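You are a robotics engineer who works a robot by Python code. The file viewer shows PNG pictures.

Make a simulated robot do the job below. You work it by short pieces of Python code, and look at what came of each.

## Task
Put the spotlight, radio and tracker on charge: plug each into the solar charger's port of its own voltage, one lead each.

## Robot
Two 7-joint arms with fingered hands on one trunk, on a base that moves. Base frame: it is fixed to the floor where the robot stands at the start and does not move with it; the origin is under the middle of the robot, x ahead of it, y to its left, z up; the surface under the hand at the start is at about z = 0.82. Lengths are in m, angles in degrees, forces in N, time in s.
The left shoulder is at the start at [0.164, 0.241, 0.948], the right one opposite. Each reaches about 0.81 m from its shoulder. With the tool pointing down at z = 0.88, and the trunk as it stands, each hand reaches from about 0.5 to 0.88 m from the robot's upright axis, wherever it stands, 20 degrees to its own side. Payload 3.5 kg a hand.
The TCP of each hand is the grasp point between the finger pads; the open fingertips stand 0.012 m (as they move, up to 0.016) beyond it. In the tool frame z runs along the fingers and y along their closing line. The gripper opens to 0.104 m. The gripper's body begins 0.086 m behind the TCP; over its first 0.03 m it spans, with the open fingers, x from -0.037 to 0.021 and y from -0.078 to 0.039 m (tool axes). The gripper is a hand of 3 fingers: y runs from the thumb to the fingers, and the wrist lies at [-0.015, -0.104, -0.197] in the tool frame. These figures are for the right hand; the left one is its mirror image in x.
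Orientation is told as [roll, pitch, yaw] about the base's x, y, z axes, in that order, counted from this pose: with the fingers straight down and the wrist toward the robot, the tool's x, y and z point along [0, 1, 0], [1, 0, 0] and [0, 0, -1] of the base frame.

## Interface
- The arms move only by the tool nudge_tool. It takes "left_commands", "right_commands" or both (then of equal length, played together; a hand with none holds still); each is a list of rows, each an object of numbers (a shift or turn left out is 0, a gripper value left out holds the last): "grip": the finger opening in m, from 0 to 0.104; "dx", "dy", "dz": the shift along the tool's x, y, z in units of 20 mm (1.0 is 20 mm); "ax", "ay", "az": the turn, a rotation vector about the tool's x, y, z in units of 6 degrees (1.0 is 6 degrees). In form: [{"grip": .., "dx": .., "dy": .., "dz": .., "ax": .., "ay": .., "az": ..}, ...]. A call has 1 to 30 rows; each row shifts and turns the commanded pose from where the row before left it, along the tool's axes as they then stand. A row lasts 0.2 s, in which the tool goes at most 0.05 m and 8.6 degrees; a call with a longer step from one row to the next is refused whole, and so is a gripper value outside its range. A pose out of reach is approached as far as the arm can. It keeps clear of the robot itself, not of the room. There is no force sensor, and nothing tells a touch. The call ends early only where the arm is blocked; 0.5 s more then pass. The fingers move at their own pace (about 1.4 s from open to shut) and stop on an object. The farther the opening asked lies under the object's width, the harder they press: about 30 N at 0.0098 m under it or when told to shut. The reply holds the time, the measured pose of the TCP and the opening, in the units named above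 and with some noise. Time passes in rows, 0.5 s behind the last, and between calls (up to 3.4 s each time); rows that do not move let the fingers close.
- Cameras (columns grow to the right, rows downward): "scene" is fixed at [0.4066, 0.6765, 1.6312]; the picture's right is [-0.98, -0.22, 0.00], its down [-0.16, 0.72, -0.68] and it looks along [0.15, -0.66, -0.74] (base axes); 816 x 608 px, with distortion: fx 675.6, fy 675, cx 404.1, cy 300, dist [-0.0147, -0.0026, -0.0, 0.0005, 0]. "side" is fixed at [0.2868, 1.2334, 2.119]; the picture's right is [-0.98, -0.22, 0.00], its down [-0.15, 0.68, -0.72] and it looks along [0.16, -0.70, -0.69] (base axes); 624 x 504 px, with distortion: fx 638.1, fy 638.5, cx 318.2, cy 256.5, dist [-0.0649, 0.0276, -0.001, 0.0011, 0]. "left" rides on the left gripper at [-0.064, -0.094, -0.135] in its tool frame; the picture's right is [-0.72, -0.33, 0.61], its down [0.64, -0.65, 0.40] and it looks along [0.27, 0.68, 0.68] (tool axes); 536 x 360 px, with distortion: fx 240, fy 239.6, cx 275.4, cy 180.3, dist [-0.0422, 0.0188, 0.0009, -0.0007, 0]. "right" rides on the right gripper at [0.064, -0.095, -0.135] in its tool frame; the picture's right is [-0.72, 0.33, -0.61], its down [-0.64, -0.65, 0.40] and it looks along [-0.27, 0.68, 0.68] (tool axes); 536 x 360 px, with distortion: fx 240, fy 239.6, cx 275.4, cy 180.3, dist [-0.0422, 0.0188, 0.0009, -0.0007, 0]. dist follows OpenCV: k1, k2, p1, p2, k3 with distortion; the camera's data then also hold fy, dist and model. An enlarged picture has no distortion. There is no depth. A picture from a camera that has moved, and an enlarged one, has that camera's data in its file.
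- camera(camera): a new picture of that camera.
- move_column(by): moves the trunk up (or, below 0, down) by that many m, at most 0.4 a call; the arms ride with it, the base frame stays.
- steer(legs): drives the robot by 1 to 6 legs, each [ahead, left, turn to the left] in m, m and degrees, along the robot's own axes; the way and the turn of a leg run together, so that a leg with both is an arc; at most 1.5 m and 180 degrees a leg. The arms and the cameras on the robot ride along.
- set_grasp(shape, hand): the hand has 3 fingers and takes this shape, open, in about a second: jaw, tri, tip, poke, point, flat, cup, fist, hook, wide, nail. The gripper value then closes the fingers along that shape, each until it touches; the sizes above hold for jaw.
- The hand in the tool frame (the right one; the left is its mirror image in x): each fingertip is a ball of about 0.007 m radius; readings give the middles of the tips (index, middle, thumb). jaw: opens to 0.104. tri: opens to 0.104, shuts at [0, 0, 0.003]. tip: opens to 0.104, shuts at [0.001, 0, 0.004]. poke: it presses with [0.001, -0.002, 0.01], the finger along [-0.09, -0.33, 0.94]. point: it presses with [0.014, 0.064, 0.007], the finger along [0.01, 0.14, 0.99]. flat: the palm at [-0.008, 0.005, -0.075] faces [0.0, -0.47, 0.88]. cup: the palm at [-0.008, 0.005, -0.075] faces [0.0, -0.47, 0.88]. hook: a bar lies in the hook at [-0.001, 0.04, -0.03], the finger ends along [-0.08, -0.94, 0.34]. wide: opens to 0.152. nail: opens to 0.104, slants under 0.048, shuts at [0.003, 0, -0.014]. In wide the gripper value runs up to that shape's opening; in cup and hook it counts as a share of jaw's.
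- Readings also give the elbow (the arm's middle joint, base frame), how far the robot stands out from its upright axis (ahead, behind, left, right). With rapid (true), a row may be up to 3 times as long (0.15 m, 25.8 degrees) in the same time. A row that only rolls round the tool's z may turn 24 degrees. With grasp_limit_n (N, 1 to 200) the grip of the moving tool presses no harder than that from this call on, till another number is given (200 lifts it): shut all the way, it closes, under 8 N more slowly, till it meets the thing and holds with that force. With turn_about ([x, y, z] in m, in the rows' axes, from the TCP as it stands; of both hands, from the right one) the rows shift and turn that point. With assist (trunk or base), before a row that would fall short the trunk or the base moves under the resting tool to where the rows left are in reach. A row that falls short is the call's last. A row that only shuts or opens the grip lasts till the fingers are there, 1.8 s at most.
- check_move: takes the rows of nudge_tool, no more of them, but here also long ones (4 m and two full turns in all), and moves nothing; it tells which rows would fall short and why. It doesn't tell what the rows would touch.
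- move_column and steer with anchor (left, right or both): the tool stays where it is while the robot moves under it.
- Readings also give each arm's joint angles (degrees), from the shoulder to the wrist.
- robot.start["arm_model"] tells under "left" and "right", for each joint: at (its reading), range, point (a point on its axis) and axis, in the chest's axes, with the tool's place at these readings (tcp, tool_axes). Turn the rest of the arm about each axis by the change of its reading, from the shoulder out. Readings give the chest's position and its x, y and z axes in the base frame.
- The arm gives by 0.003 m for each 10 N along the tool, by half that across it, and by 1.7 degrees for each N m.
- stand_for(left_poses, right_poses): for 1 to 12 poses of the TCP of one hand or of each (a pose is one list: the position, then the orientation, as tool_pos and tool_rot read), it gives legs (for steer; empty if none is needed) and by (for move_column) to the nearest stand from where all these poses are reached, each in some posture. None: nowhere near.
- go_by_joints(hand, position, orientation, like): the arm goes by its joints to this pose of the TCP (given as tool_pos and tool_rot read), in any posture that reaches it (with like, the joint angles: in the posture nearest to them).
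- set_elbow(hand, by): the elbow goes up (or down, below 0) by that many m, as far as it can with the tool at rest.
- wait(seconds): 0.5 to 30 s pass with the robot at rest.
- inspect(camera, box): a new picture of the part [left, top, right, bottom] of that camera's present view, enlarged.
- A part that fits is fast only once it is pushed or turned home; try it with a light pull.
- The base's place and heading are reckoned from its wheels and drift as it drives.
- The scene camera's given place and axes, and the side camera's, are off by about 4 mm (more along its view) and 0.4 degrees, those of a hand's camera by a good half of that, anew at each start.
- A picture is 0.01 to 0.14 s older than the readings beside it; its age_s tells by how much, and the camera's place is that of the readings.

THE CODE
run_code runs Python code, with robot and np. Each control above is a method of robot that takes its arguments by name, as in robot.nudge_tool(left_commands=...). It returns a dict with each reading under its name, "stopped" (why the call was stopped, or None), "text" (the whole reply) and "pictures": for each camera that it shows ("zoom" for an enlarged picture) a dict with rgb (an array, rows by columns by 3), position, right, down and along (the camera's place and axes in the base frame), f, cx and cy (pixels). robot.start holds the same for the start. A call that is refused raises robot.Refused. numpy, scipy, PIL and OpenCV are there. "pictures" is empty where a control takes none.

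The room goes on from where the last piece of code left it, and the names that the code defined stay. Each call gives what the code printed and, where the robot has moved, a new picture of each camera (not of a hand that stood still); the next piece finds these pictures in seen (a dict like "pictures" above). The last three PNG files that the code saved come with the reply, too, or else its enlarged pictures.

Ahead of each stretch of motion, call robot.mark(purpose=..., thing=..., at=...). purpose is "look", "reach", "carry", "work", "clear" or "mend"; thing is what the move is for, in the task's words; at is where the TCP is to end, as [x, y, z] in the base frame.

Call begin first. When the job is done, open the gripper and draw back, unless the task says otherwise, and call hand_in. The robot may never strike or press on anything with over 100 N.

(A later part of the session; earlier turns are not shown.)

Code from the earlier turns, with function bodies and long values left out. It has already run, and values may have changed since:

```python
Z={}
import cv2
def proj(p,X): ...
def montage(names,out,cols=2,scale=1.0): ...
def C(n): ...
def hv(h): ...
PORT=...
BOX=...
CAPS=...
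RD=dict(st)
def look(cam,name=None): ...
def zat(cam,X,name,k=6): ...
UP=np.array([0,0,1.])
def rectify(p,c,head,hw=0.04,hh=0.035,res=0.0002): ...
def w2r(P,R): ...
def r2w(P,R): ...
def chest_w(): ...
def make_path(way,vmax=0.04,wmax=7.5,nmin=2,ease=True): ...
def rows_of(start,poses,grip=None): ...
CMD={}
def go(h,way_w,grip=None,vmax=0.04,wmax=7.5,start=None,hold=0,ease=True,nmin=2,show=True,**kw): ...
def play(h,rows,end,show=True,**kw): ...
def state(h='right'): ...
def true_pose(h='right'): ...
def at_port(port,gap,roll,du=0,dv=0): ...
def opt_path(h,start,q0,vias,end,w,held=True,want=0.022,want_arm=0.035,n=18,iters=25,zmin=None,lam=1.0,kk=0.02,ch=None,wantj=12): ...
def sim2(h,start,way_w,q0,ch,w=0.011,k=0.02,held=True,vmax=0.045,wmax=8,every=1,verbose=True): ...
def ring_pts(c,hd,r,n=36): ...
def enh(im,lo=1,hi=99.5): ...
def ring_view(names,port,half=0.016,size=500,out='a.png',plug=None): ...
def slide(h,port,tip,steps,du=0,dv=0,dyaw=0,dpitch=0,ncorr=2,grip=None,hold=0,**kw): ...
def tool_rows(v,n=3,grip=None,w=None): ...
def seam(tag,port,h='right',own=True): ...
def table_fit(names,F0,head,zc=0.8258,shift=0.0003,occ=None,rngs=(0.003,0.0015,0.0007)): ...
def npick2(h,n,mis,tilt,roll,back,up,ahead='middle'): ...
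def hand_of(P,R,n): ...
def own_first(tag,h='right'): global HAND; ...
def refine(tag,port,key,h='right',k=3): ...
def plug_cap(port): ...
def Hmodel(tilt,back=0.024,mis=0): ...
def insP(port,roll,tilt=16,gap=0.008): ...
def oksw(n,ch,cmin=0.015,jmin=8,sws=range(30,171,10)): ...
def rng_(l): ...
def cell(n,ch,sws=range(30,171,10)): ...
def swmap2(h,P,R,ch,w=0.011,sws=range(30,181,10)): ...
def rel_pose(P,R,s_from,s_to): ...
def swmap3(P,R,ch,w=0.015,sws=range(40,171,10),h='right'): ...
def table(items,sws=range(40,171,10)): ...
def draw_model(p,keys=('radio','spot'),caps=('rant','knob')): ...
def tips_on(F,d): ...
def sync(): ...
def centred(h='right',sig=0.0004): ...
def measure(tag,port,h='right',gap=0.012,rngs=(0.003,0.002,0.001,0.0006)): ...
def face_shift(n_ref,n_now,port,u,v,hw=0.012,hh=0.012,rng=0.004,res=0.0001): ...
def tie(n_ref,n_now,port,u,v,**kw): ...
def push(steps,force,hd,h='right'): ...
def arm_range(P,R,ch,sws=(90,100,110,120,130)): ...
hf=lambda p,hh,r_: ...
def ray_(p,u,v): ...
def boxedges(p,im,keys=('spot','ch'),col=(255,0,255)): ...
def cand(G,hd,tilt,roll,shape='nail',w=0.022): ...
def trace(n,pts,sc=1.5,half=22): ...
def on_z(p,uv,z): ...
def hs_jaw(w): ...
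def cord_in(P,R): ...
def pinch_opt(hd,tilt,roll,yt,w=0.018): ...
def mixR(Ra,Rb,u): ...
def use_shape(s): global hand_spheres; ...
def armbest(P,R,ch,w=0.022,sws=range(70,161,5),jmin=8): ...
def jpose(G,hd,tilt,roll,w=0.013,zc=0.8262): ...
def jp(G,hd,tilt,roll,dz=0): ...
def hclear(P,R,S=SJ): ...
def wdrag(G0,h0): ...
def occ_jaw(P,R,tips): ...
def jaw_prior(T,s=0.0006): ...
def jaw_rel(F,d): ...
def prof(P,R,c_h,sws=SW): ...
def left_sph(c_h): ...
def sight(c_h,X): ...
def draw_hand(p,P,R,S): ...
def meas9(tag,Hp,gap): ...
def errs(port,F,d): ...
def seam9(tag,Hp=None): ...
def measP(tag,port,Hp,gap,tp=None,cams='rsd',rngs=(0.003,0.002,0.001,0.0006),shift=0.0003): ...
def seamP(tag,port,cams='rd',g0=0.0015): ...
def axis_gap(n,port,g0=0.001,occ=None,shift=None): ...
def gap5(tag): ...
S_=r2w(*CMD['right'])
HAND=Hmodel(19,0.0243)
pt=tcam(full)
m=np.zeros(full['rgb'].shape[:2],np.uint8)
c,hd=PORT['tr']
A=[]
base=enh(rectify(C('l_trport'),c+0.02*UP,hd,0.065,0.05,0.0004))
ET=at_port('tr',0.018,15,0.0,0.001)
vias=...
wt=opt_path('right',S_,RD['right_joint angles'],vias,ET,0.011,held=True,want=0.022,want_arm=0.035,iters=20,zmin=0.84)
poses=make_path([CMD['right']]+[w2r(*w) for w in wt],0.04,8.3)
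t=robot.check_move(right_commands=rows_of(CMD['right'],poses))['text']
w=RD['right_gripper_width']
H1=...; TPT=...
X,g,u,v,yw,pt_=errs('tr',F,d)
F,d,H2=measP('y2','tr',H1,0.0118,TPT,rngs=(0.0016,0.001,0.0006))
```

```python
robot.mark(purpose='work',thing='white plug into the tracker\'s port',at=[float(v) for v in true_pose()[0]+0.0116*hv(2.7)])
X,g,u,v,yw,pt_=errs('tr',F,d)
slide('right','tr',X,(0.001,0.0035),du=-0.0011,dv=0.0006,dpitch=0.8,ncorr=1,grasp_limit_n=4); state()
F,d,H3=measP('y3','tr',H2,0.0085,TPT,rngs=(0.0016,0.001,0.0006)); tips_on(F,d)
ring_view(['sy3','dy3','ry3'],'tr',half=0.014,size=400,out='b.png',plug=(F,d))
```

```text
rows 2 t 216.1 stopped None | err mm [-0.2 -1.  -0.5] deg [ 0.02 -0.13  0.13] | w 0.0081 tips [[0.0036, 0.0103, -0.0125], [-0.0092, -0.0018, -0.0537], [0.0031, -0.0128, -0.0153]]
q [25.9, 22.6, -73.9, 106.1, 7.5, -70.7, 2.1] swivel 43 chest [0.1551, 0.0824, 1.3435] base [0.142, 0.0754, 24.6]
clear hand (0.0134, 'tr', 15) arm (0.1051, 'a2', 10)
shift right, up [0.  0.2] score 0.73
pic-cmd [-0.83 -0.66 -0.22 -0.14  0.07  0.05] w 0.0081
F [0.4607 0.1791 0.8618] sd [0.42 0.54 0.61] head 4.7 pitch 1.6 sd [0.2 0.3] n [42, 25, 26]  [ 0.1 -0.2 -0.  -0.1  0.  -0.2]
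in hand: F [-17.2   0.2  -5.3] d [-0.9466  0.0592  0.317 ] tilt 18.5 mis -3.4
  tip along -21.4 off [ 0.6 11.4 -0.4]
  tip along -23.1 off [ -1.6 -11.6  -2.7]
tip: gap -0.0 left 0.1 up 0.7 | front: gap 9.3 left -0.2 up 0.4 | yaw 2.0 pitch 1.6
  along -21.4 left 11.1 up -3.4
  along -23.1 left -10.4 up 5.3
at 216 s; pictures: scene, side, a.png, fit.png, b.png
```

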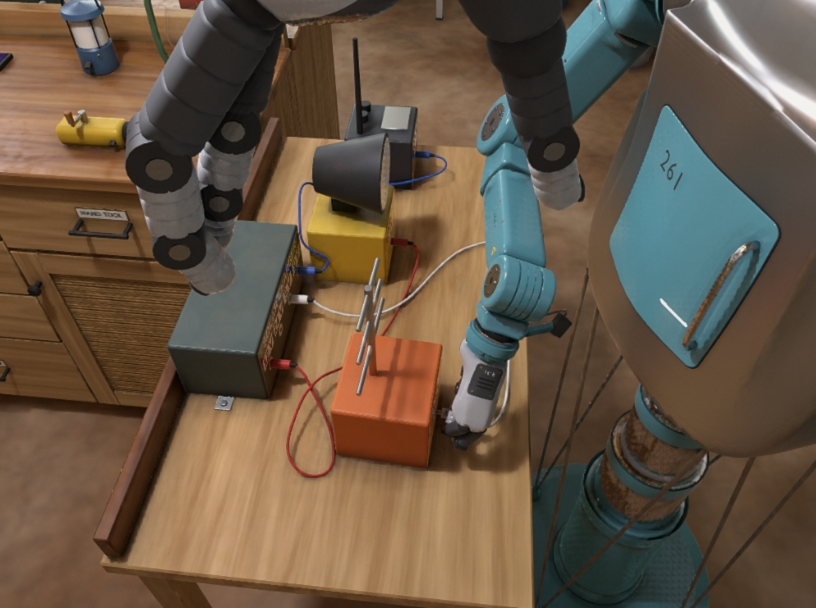

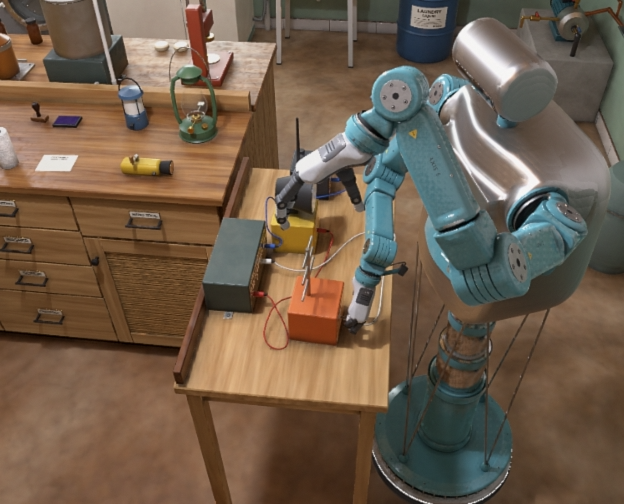

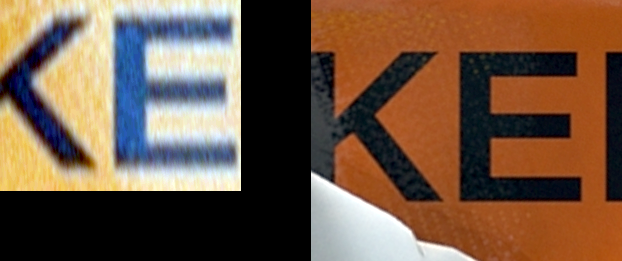

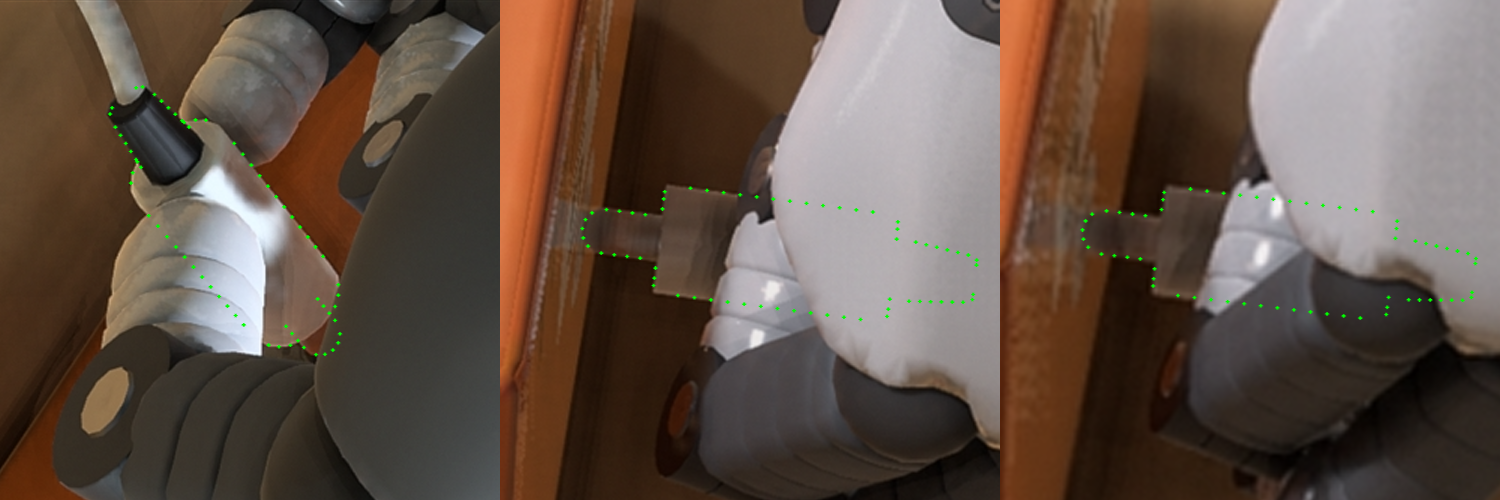

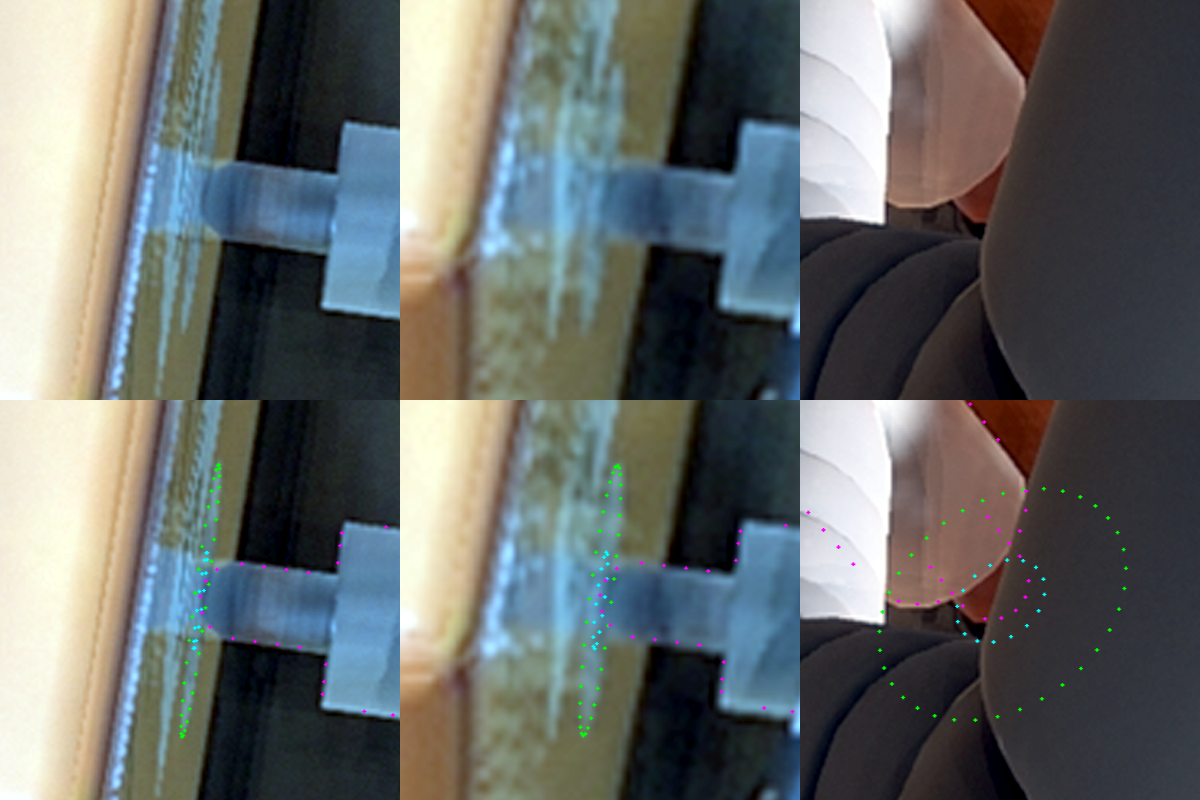

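```python
X,g,u,v,yw,pt_=errs('tr',F,d)
slide('right','tr',X,(0.0017,),du=0.0001,dv=-0.0002,ncorr=1,grasp_limit_n=4)
TPT=('l_trport','tr',0.030,0.054,0.009,0.008)
F,d,H4=measP('y4','tr',H3,0.0083,TPT,rngs=(0.0016,0.001,0.0006)); tips_on(F,d)
ring_view(['sy4','dy4','ry4'],'tr',half=0.014,size=400,out='b.png',plug=(F,d))
X,g,u,v,yw,pt_=errs('tr',F,d)
if g<-0.0004 and np.hypot(u,v)<0.001:
    P,R=r2w(*CMD['right']); poses=[w2r(P+s*hv(2.7)+0.0005*hv(92.7),R) for s in(0.0004,0.0032,0.007,0.011,0.0143,0.0165)]
    play('right',rows_of(w2r(P,R),poses),poses[-1],grasp_limit_n=30); state()
    F,d=seamP('y5','tr',cams='rsd'); ring_view(['sy5','dy5','ry5'],'tr',half=0.016,size=400,out='a.png',plug=(F,d))
```

```text
rows 1 t 216.5 stopped None | err mm [ 0.1 -0.5 -0.2] deg [ 0.16 -0.11  0.05] | w 0.008 tips [[0.0036, 0.0103, -0.0125], [-0.0092, -0.0018, -0.0537], [0.0031, -0.0128, -0.0153]]
q [26.0, 22.6, -73.8, 105.9, 7.8, -70.6, 1.9] swivel 44 chest [0.155, 0.0824, 1.3435] base [0.142, 0.0754, 24.6]
shift right, up [ 0.2 -0.8] score 0.97
shift right, up [ 0.2 -0.8] score 0.97
shot shift [0.23 0.28 0.69] ray [ 0.87  0.28 -0.4 ]
pic-cmd [-0.17  0.36 -0.03  0.04 -0.02  0.04] w 0.008
F [0.4616 0.1791 0.8616] sd [0.23 0.29 0.31] head 3.9 pitch 1.6 sd [0.2 0.3] n [45, 24, 25]  [-0.1 -0.4 -0.1 -0.1 -0.  -0.1]
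in hand: F [-16.5  -0.3  -5.4] d [-0.9458  0.046   0.3216] tilt 18.8 mis -2.6
  tip along -20.8 off [ 0.4 11.6 -0.4]
  tip along -22.3 off [ -1.5 -11.5  -2.7]
tip: gap -0.8 left -0.1 up 0.4 | front: gap 8.4 left -0.2 up 0.2 | yaw 1.2 pitch 1.6
  along -20.8 left 11.2 up -3.4
  along -22.3 left -10.3 up 5.3
rows 6 t 218.1 stopped None | err mm [-2.3 -1.3  0.2] deg [0.06 0.18 0.27] | w 0.0078 tips [[0.0033, 0.0105, -0.0135], [-0.01, -0.002, -0.0578], [0.0052, -0.0117, -0.0145]]
q [27.3, 23.1, -73.0, 104.4, 10.1, -69.0, 0.4] swivel 46 chest [0.1552, 0.0806, 1.3456] base [0.142, 0.0754, 24.6]
clear hand (-0.0018, 'tr', 15) arm (0.0892, 'a2', 10)
F [0.4697 0.1785 0.8604] sd [0.61 0.63 0.79] head -7.0 pitch 8.7 sd [0.9 1.5] n [32, 8, 13]  [-0.2 -0.3 -0.6  0.   0.1 -0. ]
in hand: F [-10.8  -1.4  -7.1] d [-0.9536 -0.1731  0.2462] tilt 14.5 mis 10.0
  tip along -17.0 off [-2.2  8.9 -2.2]
  tip along -15.2 off [  1.4 -13.   -3.6]
tip: gap -8.7 left -2.8 up 0.3 | front: gap 0.4 left -1.2 up -1.1 | yaw -9.7 pitch 8.7
at 218 s; pictures: scene, right, side, b.png, fit.png, a.png
```

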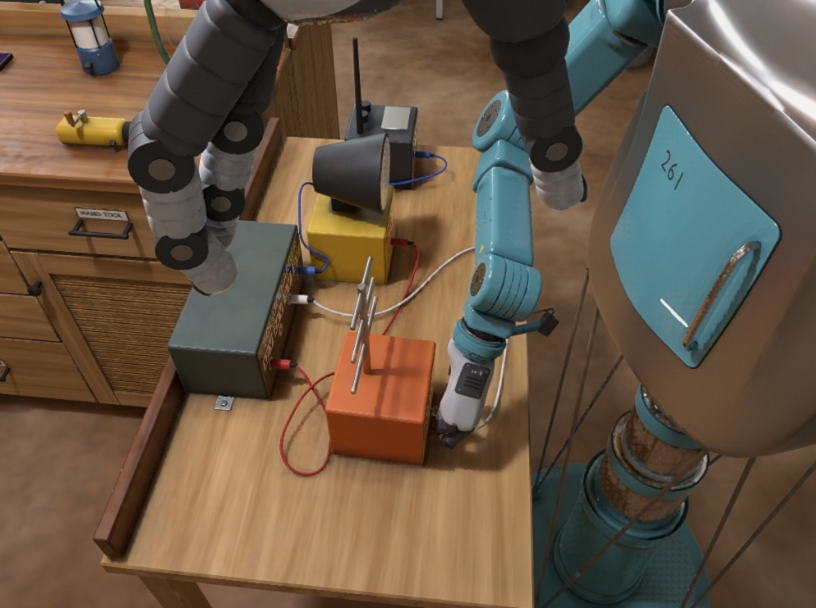

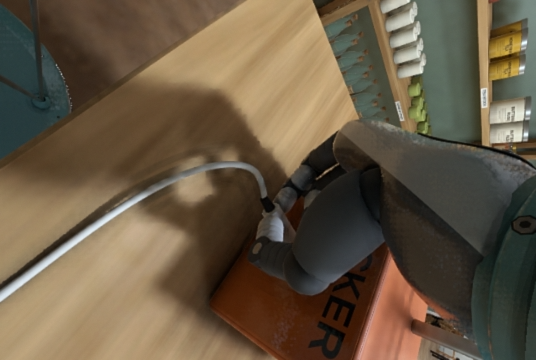

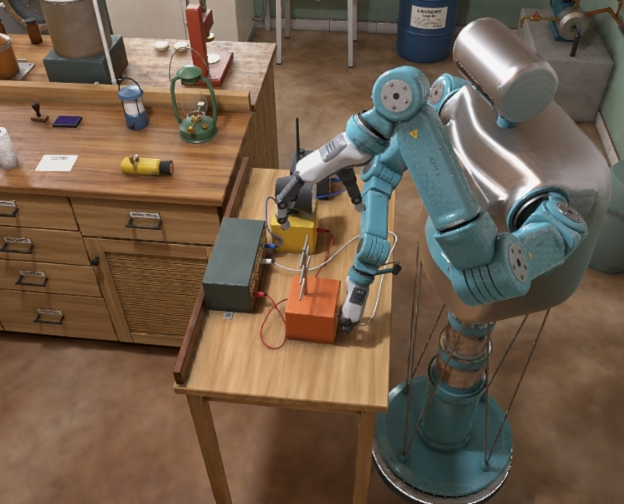

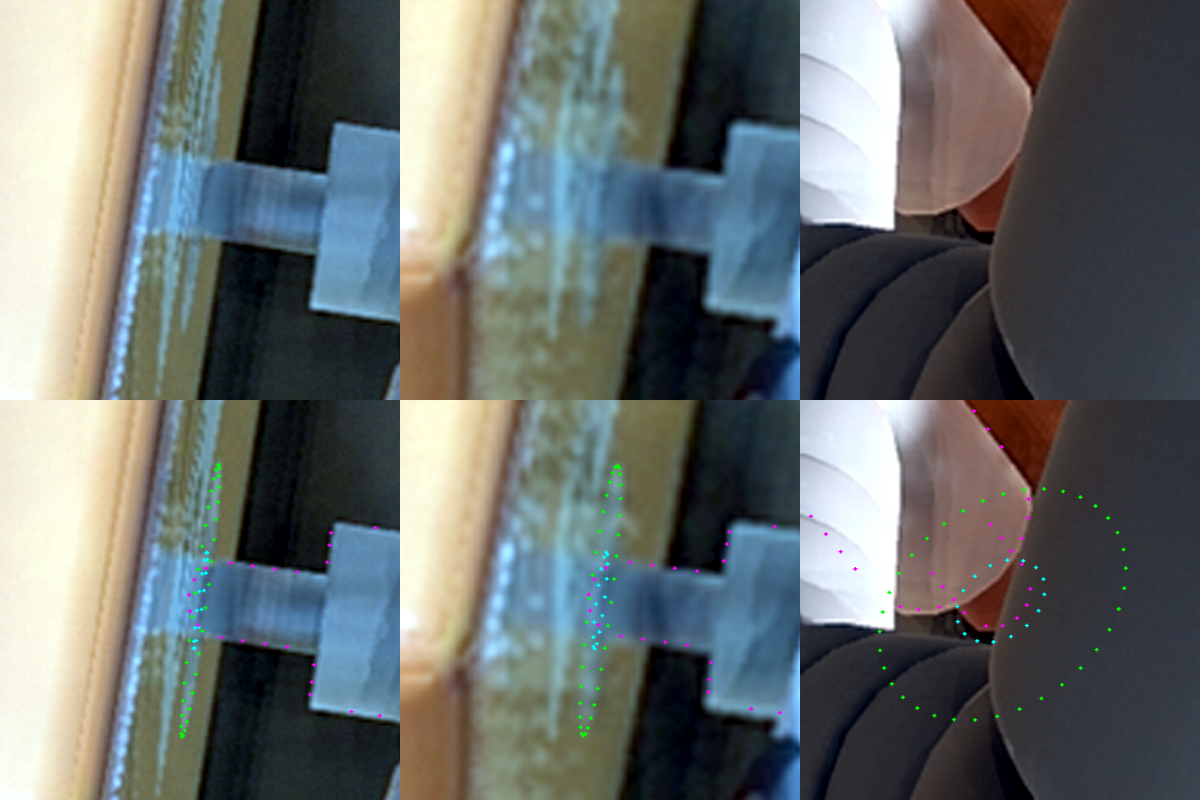

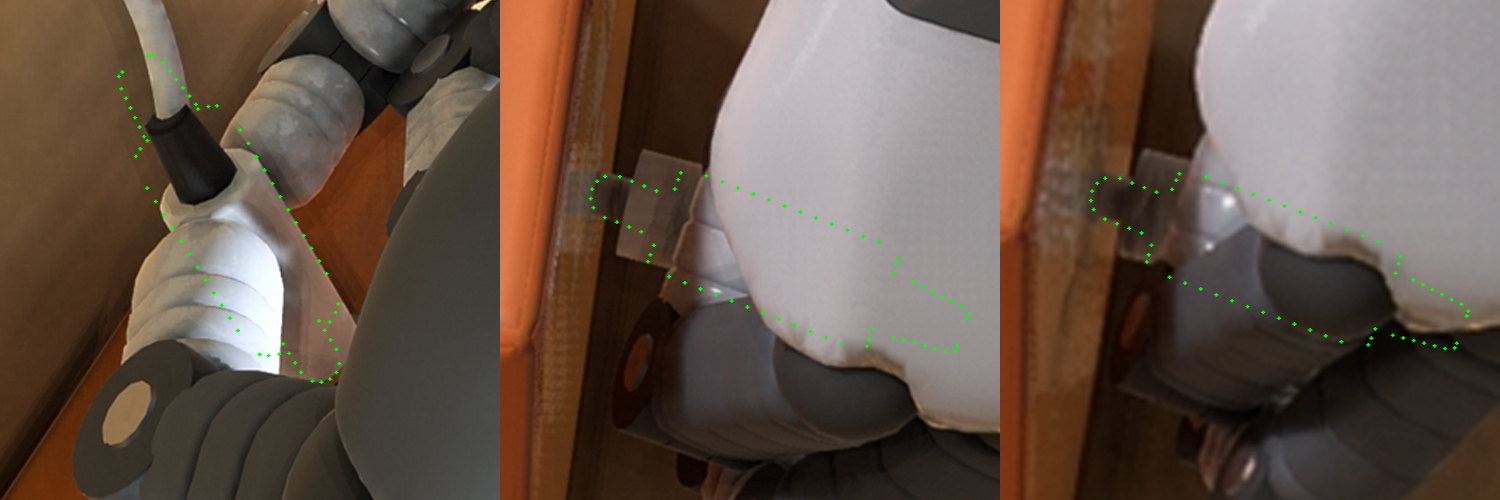

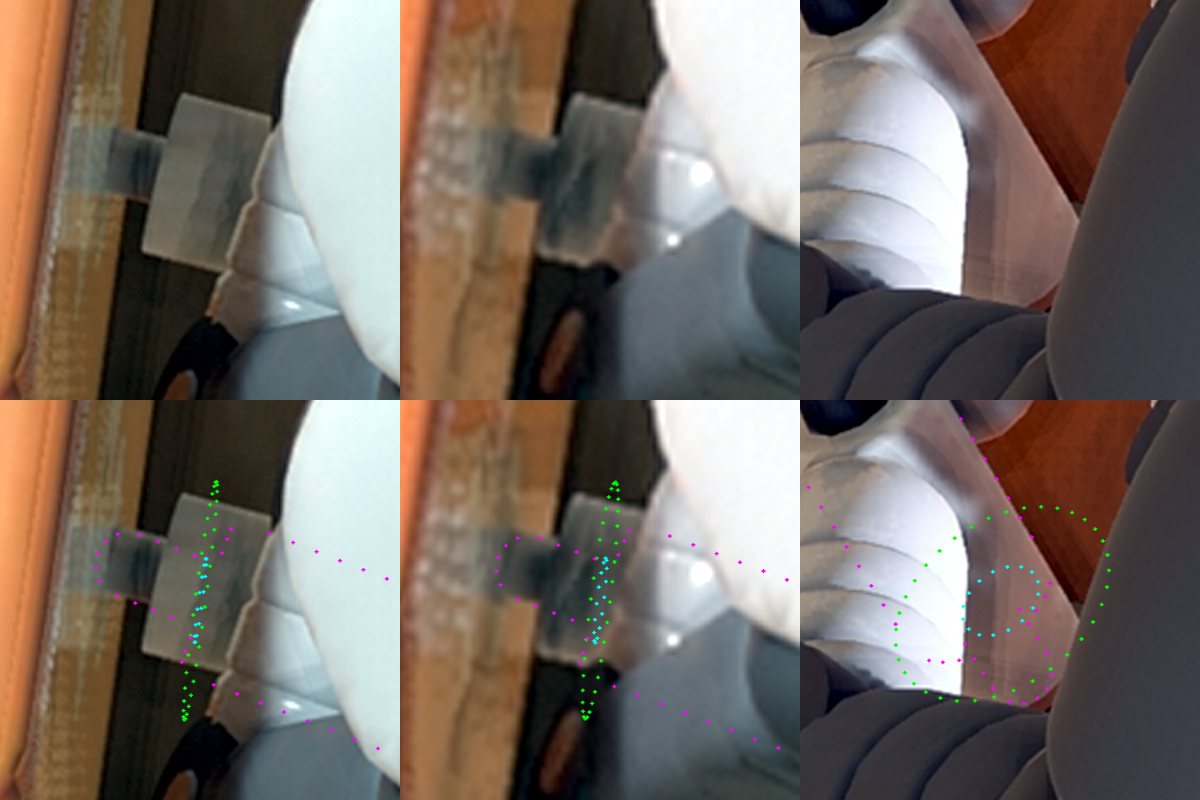

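```python
import inspect as _ins
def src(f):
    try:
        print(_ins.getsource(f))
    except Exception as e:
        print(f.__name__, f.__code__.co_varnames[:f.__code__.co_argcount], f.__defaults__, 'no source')
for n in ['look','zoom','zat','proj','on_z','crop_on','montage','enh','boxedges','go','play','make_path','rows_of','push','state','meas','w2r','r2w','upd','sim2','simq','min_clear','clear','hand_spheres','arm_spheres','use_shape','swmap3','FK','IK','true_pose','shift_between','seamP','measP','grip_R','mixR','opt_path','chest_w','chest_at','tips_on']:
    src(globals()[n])
print(BOX); print(CAPS); print(PORT)
```

```text
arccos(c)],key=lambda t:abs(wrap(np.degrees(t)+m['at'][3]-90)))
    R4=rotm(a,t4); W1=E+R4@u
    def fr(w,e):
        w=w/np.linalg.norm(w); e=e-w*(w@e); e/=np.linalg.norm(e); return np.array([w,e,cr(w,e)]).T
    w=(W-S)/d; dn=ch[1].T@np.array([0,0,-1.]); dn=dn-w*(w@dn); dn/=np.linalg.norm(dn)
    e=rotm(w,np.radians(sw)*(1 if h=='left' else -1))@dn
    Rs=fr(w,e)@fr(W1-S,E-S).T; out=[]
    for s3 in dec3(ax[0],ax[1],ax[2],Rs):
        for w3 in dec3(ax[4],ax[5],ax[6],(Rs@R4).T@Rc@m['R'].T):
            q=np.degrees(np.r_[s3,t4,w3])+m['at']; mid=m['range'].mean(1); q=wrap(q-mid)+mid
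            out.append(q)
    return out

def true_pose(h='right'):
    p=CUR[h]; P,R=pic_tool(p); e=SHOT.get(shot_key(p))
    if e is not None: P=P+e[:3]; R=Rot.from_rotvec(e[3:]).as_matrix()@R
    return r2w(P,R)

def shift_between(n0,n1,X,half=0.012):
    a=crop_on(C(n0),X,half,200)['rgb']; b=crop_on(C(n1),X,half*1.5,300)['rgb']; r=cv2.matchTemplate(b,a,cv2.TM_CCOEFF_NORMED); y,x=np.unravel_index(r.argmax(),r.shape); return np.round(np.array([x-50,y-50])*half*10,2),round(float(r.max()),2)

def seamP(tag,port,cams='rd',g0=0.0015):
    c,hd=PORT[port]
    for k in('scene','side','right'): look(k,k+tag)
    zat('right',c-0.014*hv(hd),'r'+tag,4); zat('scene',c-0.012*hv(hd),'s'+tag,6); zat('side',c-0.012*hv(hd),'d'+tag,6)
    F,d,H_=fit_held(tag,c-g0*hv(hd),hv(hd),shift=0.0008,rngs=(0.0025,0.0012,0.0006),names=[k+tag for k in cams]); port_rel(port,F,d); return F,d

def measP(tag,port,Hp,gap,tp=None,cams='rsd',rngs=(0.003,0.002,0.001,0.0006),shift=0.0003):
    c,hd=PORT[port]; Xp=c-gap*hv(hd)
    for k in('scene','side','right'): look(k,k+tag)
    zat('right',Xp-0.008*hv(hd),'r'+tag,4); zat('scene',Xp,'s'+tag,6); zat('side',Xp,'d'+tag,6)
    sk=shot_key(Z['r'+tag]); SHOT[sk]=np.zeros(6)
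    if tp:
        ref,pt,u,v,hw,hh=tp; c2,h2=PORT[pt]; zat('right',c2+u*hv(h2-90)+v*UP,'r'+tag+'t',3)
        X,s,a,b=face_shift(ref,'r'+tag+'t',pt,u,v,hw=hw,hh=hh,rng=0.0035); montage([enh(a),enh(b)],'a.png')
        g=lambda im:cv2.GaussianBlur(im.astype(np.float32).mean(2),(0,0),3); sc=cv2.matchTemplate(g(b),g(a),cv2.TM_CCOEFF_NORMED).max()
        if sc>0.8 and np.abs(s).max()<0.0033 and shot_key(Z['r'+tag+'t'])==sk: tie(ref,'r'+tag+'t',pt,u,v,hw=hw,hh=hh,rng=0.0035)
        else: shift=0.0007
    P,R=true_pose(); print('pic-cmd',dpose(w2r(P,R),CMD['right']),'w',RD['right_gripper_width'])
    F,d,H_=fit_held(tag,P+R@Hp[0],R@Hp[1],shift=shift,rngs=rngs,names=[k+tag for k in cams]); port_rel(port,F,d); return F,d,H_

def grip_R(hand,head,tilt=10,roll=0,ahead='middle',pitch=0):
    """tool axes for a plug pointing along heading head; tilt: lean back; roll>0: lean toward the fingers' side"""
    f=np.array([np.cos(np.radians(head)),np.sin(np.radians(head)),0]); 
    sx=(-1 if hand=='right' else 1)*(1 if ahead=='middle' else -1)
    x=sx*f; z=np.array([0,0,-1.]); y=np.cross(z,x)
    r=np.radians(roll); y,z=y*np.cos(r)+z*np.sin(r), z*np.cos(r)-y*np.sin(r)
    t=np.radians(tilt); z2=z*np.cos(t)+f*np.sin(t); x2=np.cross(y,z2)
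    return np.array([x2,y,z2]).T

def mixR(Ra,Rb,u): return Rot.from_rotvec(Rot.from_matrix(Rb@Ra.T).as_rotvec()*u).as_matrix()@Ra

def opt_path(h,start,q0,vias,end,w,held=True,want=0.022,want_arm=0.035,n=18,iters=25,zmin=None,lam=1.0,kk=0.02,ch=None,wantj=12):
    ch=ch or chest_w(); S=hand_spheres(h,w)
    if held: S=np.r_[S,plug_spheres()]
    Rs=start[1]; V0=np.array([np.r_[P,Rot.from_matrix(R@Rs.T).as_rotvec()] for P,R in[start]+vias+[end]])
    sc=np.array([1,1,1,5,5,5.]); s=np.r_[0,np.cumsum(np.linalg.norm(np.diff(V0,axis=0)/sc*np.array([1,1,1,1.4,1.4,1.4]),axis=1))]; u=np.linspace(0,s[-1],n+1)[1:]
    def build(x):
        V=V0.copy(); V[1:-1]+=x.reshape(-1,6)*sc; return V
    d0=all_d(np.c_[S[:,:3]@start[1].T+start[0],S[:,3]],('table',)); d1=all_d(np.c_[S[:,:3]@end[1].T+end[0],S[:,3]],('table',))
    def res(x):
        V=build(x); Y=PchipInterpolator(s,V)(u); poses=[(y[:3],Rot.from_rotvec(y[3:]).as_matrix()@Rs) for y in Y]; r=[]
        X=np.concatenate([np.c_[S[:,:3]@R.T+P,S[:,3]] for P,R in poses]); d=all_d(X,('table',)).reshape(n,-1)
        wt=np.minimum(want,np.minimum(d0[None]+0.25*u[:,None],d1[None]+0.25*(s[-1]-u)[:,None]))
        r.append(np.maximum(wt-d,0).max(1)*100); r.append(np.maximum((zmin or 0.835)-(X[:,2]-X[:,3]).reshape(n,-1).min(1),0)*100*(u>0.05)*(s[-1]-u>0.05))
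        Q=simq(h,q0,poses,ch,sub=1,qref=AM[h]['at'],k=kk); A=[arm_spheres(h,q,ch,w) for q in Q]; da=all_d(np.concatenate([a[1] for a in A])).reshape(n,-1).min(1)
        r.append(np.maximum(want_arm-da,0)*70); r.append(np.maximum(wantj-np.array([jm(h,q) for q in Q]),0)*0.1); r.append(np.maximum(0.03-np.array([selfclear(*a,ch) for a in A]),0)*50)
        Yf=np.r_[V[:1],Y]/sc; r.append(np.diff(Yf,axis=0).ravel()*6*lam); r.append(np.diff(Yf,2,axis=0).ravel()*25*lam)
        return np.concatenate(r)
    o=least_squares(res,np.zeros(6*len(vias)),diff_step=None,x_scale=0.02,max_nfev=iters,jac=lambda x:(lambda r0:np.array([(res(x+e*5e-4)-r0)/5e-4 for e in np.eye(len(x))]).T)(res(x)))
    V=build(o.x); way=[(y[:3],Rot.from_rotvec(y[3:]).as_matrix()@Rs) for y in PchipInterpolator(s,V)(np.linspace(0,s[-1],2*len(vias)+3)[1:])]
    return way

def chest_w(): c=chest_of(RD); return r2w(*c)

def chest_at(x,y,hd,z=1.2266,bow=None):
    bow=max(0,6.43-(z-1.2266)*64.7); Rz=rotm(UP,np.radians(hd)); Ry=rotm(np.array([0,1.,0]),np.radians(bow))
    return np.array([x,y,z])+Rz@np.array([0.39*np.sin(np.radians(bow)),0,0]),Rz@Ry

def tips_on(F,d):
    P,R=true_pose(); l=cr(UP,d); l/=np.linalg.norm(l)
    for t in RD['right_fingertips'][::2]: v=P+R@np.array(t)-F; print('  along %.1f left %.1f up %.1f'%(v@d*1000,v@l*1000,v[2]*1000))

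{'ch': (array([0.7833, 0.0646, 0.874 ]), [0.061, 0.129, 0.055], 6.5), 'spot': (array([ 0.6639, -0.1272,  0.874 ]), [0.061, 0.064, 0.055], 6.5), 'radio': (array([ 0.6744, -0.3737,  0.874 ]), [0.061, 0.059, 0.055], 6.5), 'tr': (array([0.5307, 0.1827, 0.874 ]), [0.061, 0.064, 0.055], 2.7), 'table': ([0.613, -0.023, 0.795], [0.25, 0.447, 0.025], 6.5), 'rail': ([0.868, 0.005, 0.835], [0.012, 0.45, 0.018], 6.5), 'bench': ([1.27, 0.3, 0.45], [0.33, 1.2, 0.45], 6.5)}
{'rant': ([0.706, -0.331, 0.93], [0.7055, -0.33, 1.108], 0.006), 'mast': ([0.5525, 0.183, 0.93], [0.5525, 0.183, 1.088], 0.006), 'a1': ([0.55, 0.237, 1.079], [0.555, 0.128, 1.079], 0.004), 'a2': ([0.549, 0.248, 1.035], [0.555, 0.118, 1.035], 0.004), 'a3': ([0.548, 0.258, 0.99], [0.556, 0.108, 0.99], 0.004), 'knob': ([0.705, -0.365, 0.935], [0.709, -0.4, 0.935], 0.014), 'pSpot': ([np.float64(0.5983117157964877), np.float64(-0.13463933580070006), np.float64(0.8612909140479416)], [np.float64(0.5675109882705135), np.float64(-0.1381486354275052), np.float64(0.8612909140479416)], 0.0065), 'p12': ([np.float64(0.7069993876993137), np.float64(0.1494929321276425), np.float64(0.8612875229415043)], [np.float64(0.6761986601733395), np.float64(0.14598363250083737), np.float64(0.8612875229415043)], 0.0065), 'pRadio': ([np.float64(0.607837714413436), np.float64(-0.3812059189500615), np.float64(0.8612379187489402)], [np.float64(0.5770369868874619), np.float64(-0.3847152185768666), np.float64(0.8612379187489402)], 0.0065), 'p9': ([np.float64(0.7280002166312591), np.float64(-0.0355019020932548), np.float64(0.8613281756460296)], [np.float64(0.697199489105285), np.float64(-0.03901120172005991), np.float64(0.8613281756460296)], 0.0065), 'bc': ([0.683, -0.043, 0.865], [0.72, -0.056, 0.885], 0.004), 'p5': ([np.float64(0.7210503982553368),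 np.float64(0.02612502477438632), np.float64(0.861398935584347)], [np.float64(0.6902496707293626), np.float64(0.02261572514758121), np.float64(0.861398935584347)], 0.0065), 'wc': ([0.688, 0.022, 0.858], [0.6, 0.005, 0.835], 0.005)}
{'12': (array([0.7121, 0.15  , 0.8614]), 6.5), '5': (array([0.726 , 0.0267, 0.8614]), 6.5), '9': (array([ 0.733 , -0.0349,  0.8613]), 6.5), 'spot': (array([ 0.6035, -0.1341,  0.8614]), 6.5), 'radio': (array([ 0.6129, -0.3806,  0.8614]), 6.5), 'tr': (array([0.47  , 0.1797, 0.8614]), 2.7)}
at 218 s; pictures: none, as the robot has not moved
```

```python
for k in ('scene','side','right','left'): look(k,k+'z0')
from PIL import Image
Image.fromarray(C('scenez0')['rgb']).resize((1224,912),Image.LANCZOS).save('a.png')
Image.fromarray(C('rightz0')['rgb']).resize((1072,720),Image.LANCZOS).save('b.png')
Image.fromarray(C('leftz0')['rgb']).resize((1072,720),Image.LANCZOS).save('c.png')
print(RD['text'] if 'text' in RD else RD)
```

```text
time_s: 218.1
left_tool_pos: [0.459, 0.5006, 1.4865]
left_tool_rot: [0.0, 0.2, 24.6]
left_gripper_width: 0.1037
left_shape: jaw
left_fingertips: [[-0.0065, 0.0579, 0.0034], [0.0111, 0.0591, 0.0045], [0.0, -0.0591, 0.0021]]
left_joint angles: [117.6, 38.2, -56.0, 83.1, 76.5, -114.9, 39.2]
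left_elbow: [0.2039, 0.5534, 1.4636]
right_tool_pos: [0.469, 0.1698, 0.8513]
right_tool_rot: [-20.9, 15.0, 90.3]
right_gripper_width: 0.0078
right_shape: nail
right_fingertips: [[0.0033, 0.0105, -0.0135], [-0.01, -0.002, -0.0578], [0.0052, -0.0117, -0.0145]]
right_joint angles: [27.3, 23.1, -73.0, 104.4, 10.1, -69.0, 0.4]
right_elbow: [0.4303, -0.1592, 1.0858]
right joints allow a turn about the tool's z of: [80.0, -140.0]
trunk travel left (down, up): [-0.438, 0.316]
robot x, y, heading: [0.142, 0.0754, 24.6]
stands out: [0.542, 0.24, 0.486, 0.396]
chest position: [0.1552, 0.0806, 1.3456]
chest axes: [[0.908, 0.4167, -0.043], [-0.4171, 0.9089, -0.0003], [0.0389, 0.0182, 0.9991]]
at 218 s; pictures: a.png, b.png, c.png
```

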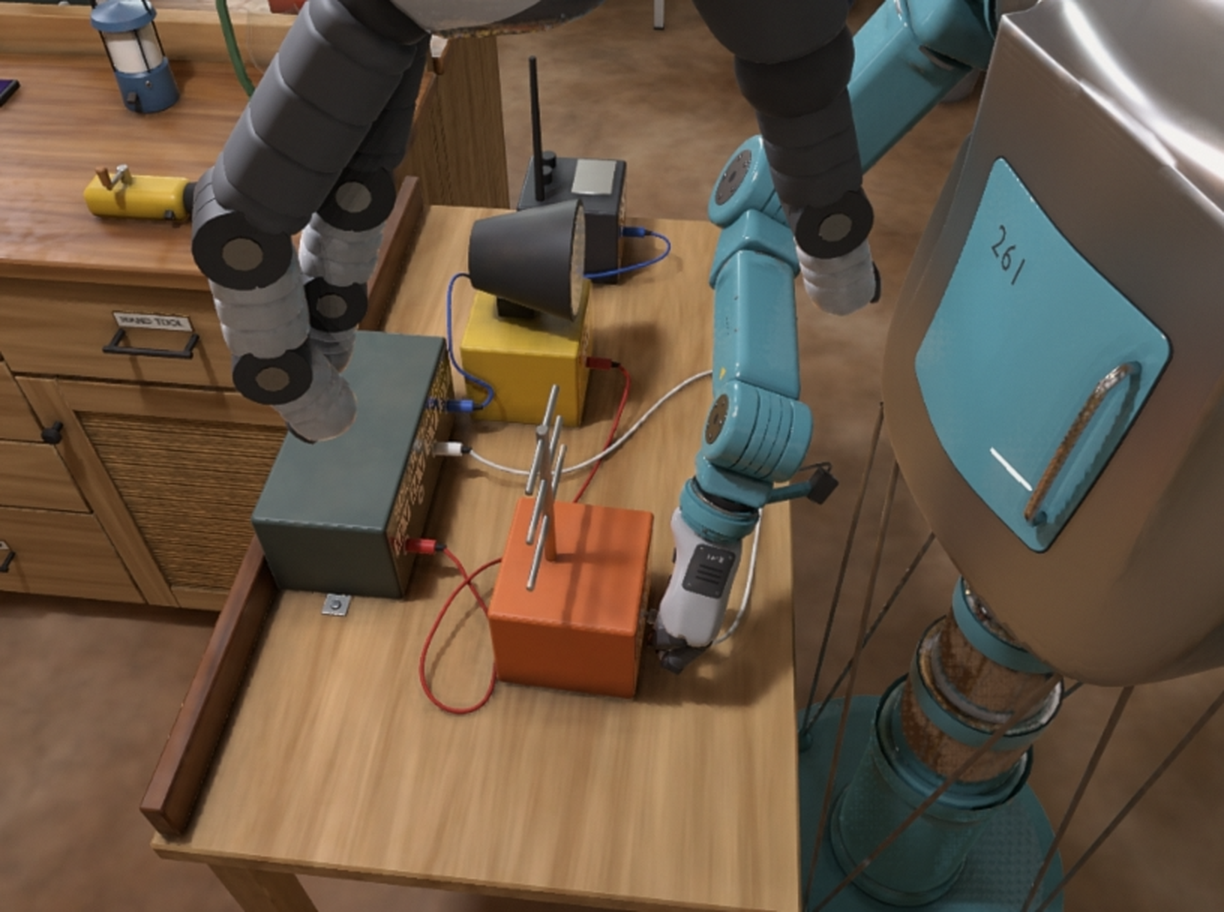

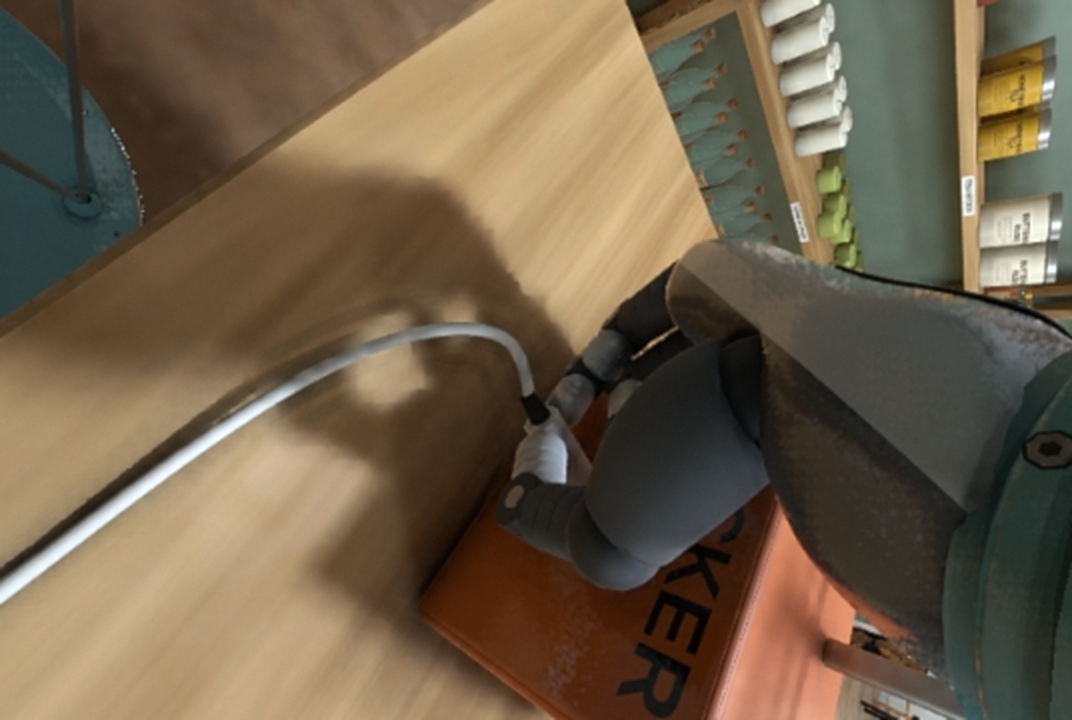

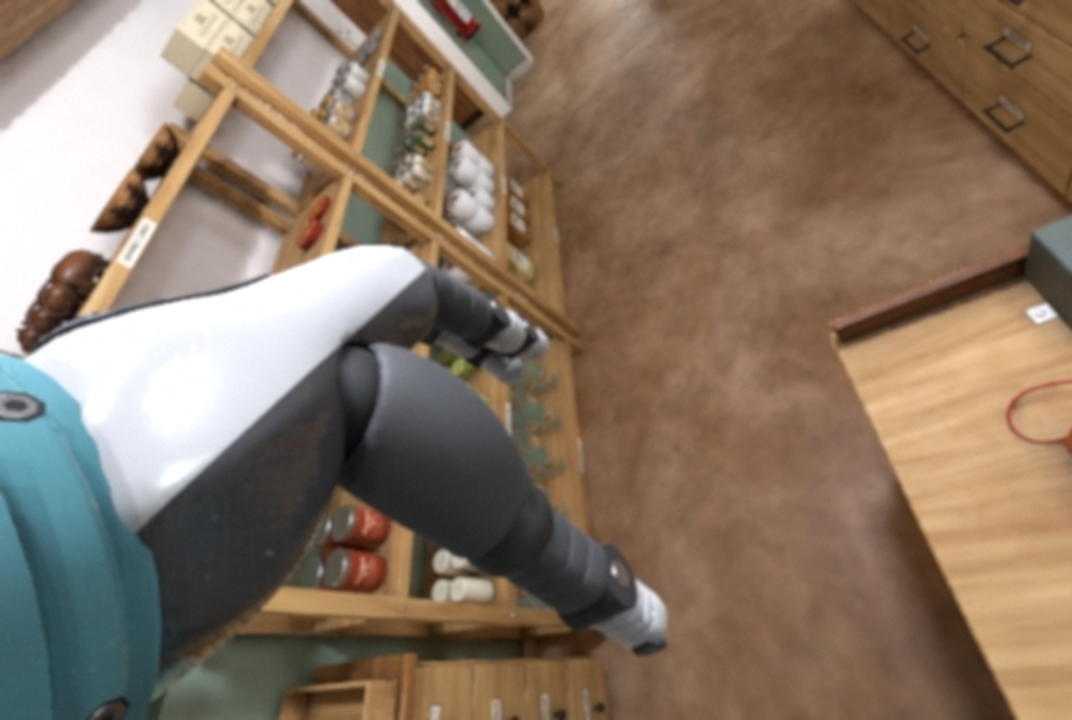

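```python
zat('scene',[0.535,0.183,0.88],'sz0',4); zat('side',[0.535,0.183,0.88],'dz0',6)
zat('right',[0.465,0.178,0.861],'rz0',4)
ims=[]
for n in('sz0','dz0'):
    p=C(n); im=boxedges(p,p['rgb'].copy(),('tr',)); ims.append(im)
Image.fromarray(ims[0]).save('a.png'); Image.fromarray(ims[1]).save('b.png'); Image.fromarray(enh(Z['rz0']['rgb'])).save('c.png')
print(ims[0].shape, ims[1].shape, Z['rz0']['rgb'].shape)
print([k for k in Z.keys()][-60:])
```

```text
(606, 816, 3) (503, 624, 3) (357, 536, 3)
['rv6', 'rv6t', 'sv6', 'dv6', 'd_tr', 'scenex1', 'sidex1', 'rightx1', 'rx1', 'sx1', 'dx1', 's5f', 'd5f', 'scenex2', 'sidex2', 'rightx2', 'rx2', 'sx2', 'dx2', 'sceney1', 'sidey1', 'righty1', 'ry1', 'sy1', 'dy1', 'ry1t', 'sceney2', 'sidey2', 'righty2', 'ry2', 'sy2', 'dy2', 'ry2t', 'sceney3', 'sidey3', 'righty3', 'ry3', 'sy3', 'dy3', 'ry3t', 'sceney4', 'sidey4', 'righty4', 'ry4', 'sy4', 'dy4', 'ry4t', 'sceney5', 'sidey5', 'righty5', 'ry5', 'sy5', 'dy5', 'scenez0', 'sidez0', 'rightz0', 'leftz0', 'sz0', 'dz0', 'rz0']
at 218 s; pictures: a.png, b.png, c.png
```

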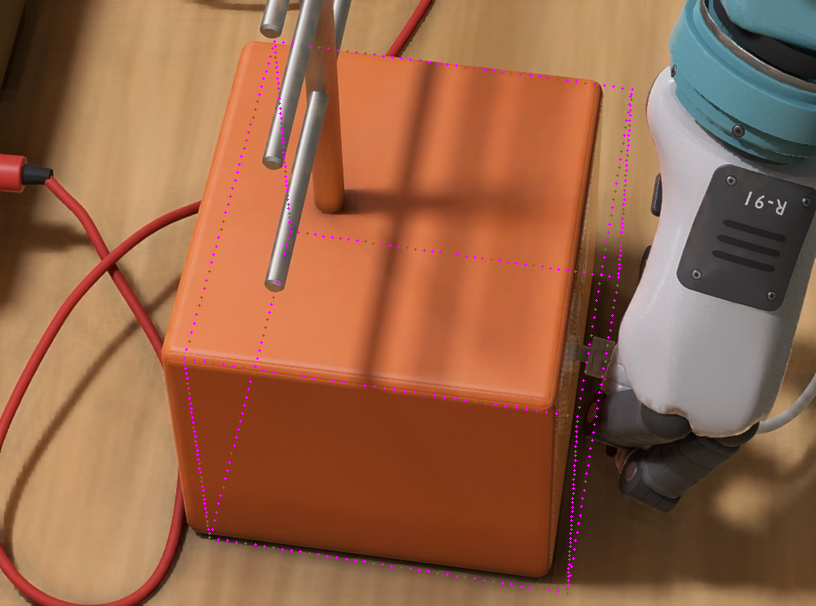

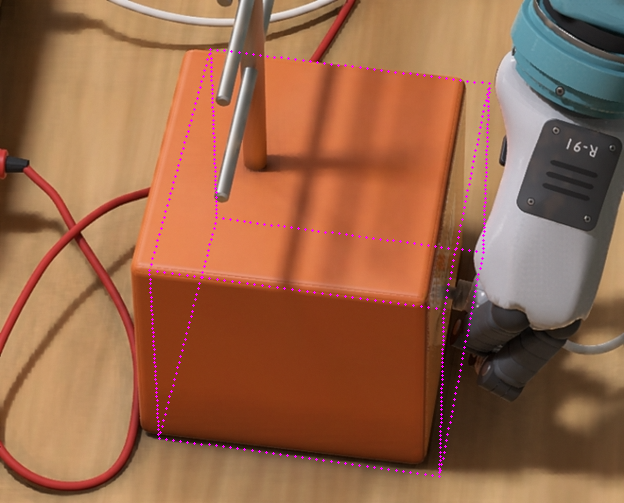

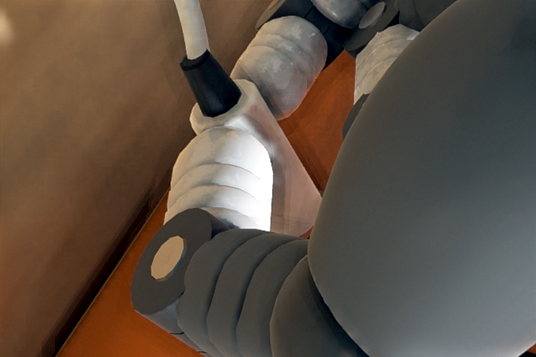

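```python
def topview(p,c,z,half=0.085,res=0.00025):
    n=int(2*half/res); xs=c[0]+half-(np.arange(n)+0.5)*res; ys=c[1]+half-(np.arange(n)+0.5)*res
    X=np.stack(np.broadcast_arrays(xs[:,None],ys[None,:],np.array(z)),-1).reshape(-1,3)
    uv=proj(p,X).astype(np.float32).reshape(n,n,2)
    return cv2.remap(p['rgb'],uv[...,0],uv[...,1],cv2.INTER_CUBIC),xs,ys
def edge_pts(p,c,hs,hd,z,side,n=25,rng=0.012):
    """find the edge of orange along a side of the box top; side: 0 +x,1 +y,2 -x,3 -y"""
    nrm=hv(hd+90*side); tg=hv(hd+90*side+90); h0=hs[side%2]; h1=hs[(side+1)%2]; out=[]
    s=np.linspace(-rng,rng,161)
    im=cv2.GaussianBlur(p['rgb'].astype(np.float32),(0,0),0.8)
    for t in np.linspace(-0.85,0.85,n):
        X=np.array([c[0],c[1],z])+np.outer(h0+s,nrm)+tg*t*h1; uv=proj(p,X).astype(np.float32)
        v=cv2.remap(im,uv[None,:,0],uv[None,:,1],cv2.INTER_LINEAR)[0]; f=v[:,1]/(v[:,0]+1) if side!=1 else -v[:,0]/255
        g=np.gradient(cv2.GaussianBlur(f[None].astype(np.float32),(0,0),2)[0]); out.append((t*h1,s[g.argmax()],g.max()))
    return np.array(out)
from scipy.stats import theilslopes
def box_fit(n,c,hs,hd,z=0.927):
    p=C(n); res=[]
    for side in range(4):
        e=edge_pts(p,c,hs,hd,z,side); k,b,_,_=theilslopes(e[:,1],e[:,0]); r=e[:,1]-k*e[:,0]-b; m=np.abs(r)<0.0008
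        if m.sum()>5: k,b=np.polyfit(e[m,0],e[m,1],1)
        res.append((b*1000,-np.degrees(k),m.sum()))
    return np.round(np.array(res),2)
c0=np.array([0.5307,0.1827]); 
for n in('sceney1','sceney4','scenez0','sz0','sidey4','sidez0','dz0'):
    print(n, box_fit(n,c0+(np.array([0.008,0]) if 'z0' in n else 0),[0.061,0.064],2.7).tolist())
a,_,_=topview(C('sceney4'),[0.535,0.183],0.927); b,_,_=topview(C('scenez0'),[0.535,0.183],0.927)
montage([a,b],'a.png')
```

```text
sceney1 [[2.89, -0.19, 22.0], [-0.83, -0.12, 15.0], [-0.71, 0.66, 25.0], [1.53, -0.91, 16.0]]
sceney4 [[2.92, -0.22, 22.0], [-0.81, -0.23, 16.0], [-0.88, 0.39, 20.0], [1.61, -1.22, 15.0]]
scenez0 [[3.11, 0.5, 20.0], [-2.36, 0.78, 14.0], [-0.29, 2.08, 23.0], [2.55, 0.79, 18.0]]
sz0 [[1.75, 1.13, 21.0], [-0.13, 1.29, 24.0], [-0.48, 1.32, 23.0], [1.9, 1.3, 21.0]]
sidey4 [[3.07, -0.51, 16.0], [-1.42, -0.03, 11.0], [-0.33, 1.52, 16.0], [3.01, -2.61, 10.0]]
sidez0 [[4.8, -0.07, 12.0], [-2.47, 1.93, 15.0], [-0.57, 2.75, 13.0], [4.09, -0.6, 9.0]]
dz0 [[2.32, 1.24, 22.0], [0.09, 1.24, 23.0], [-0.91, 1.38, 23.0], [1.98, 1.28, 21.0]]
at 218 s; pictures: a.png
```

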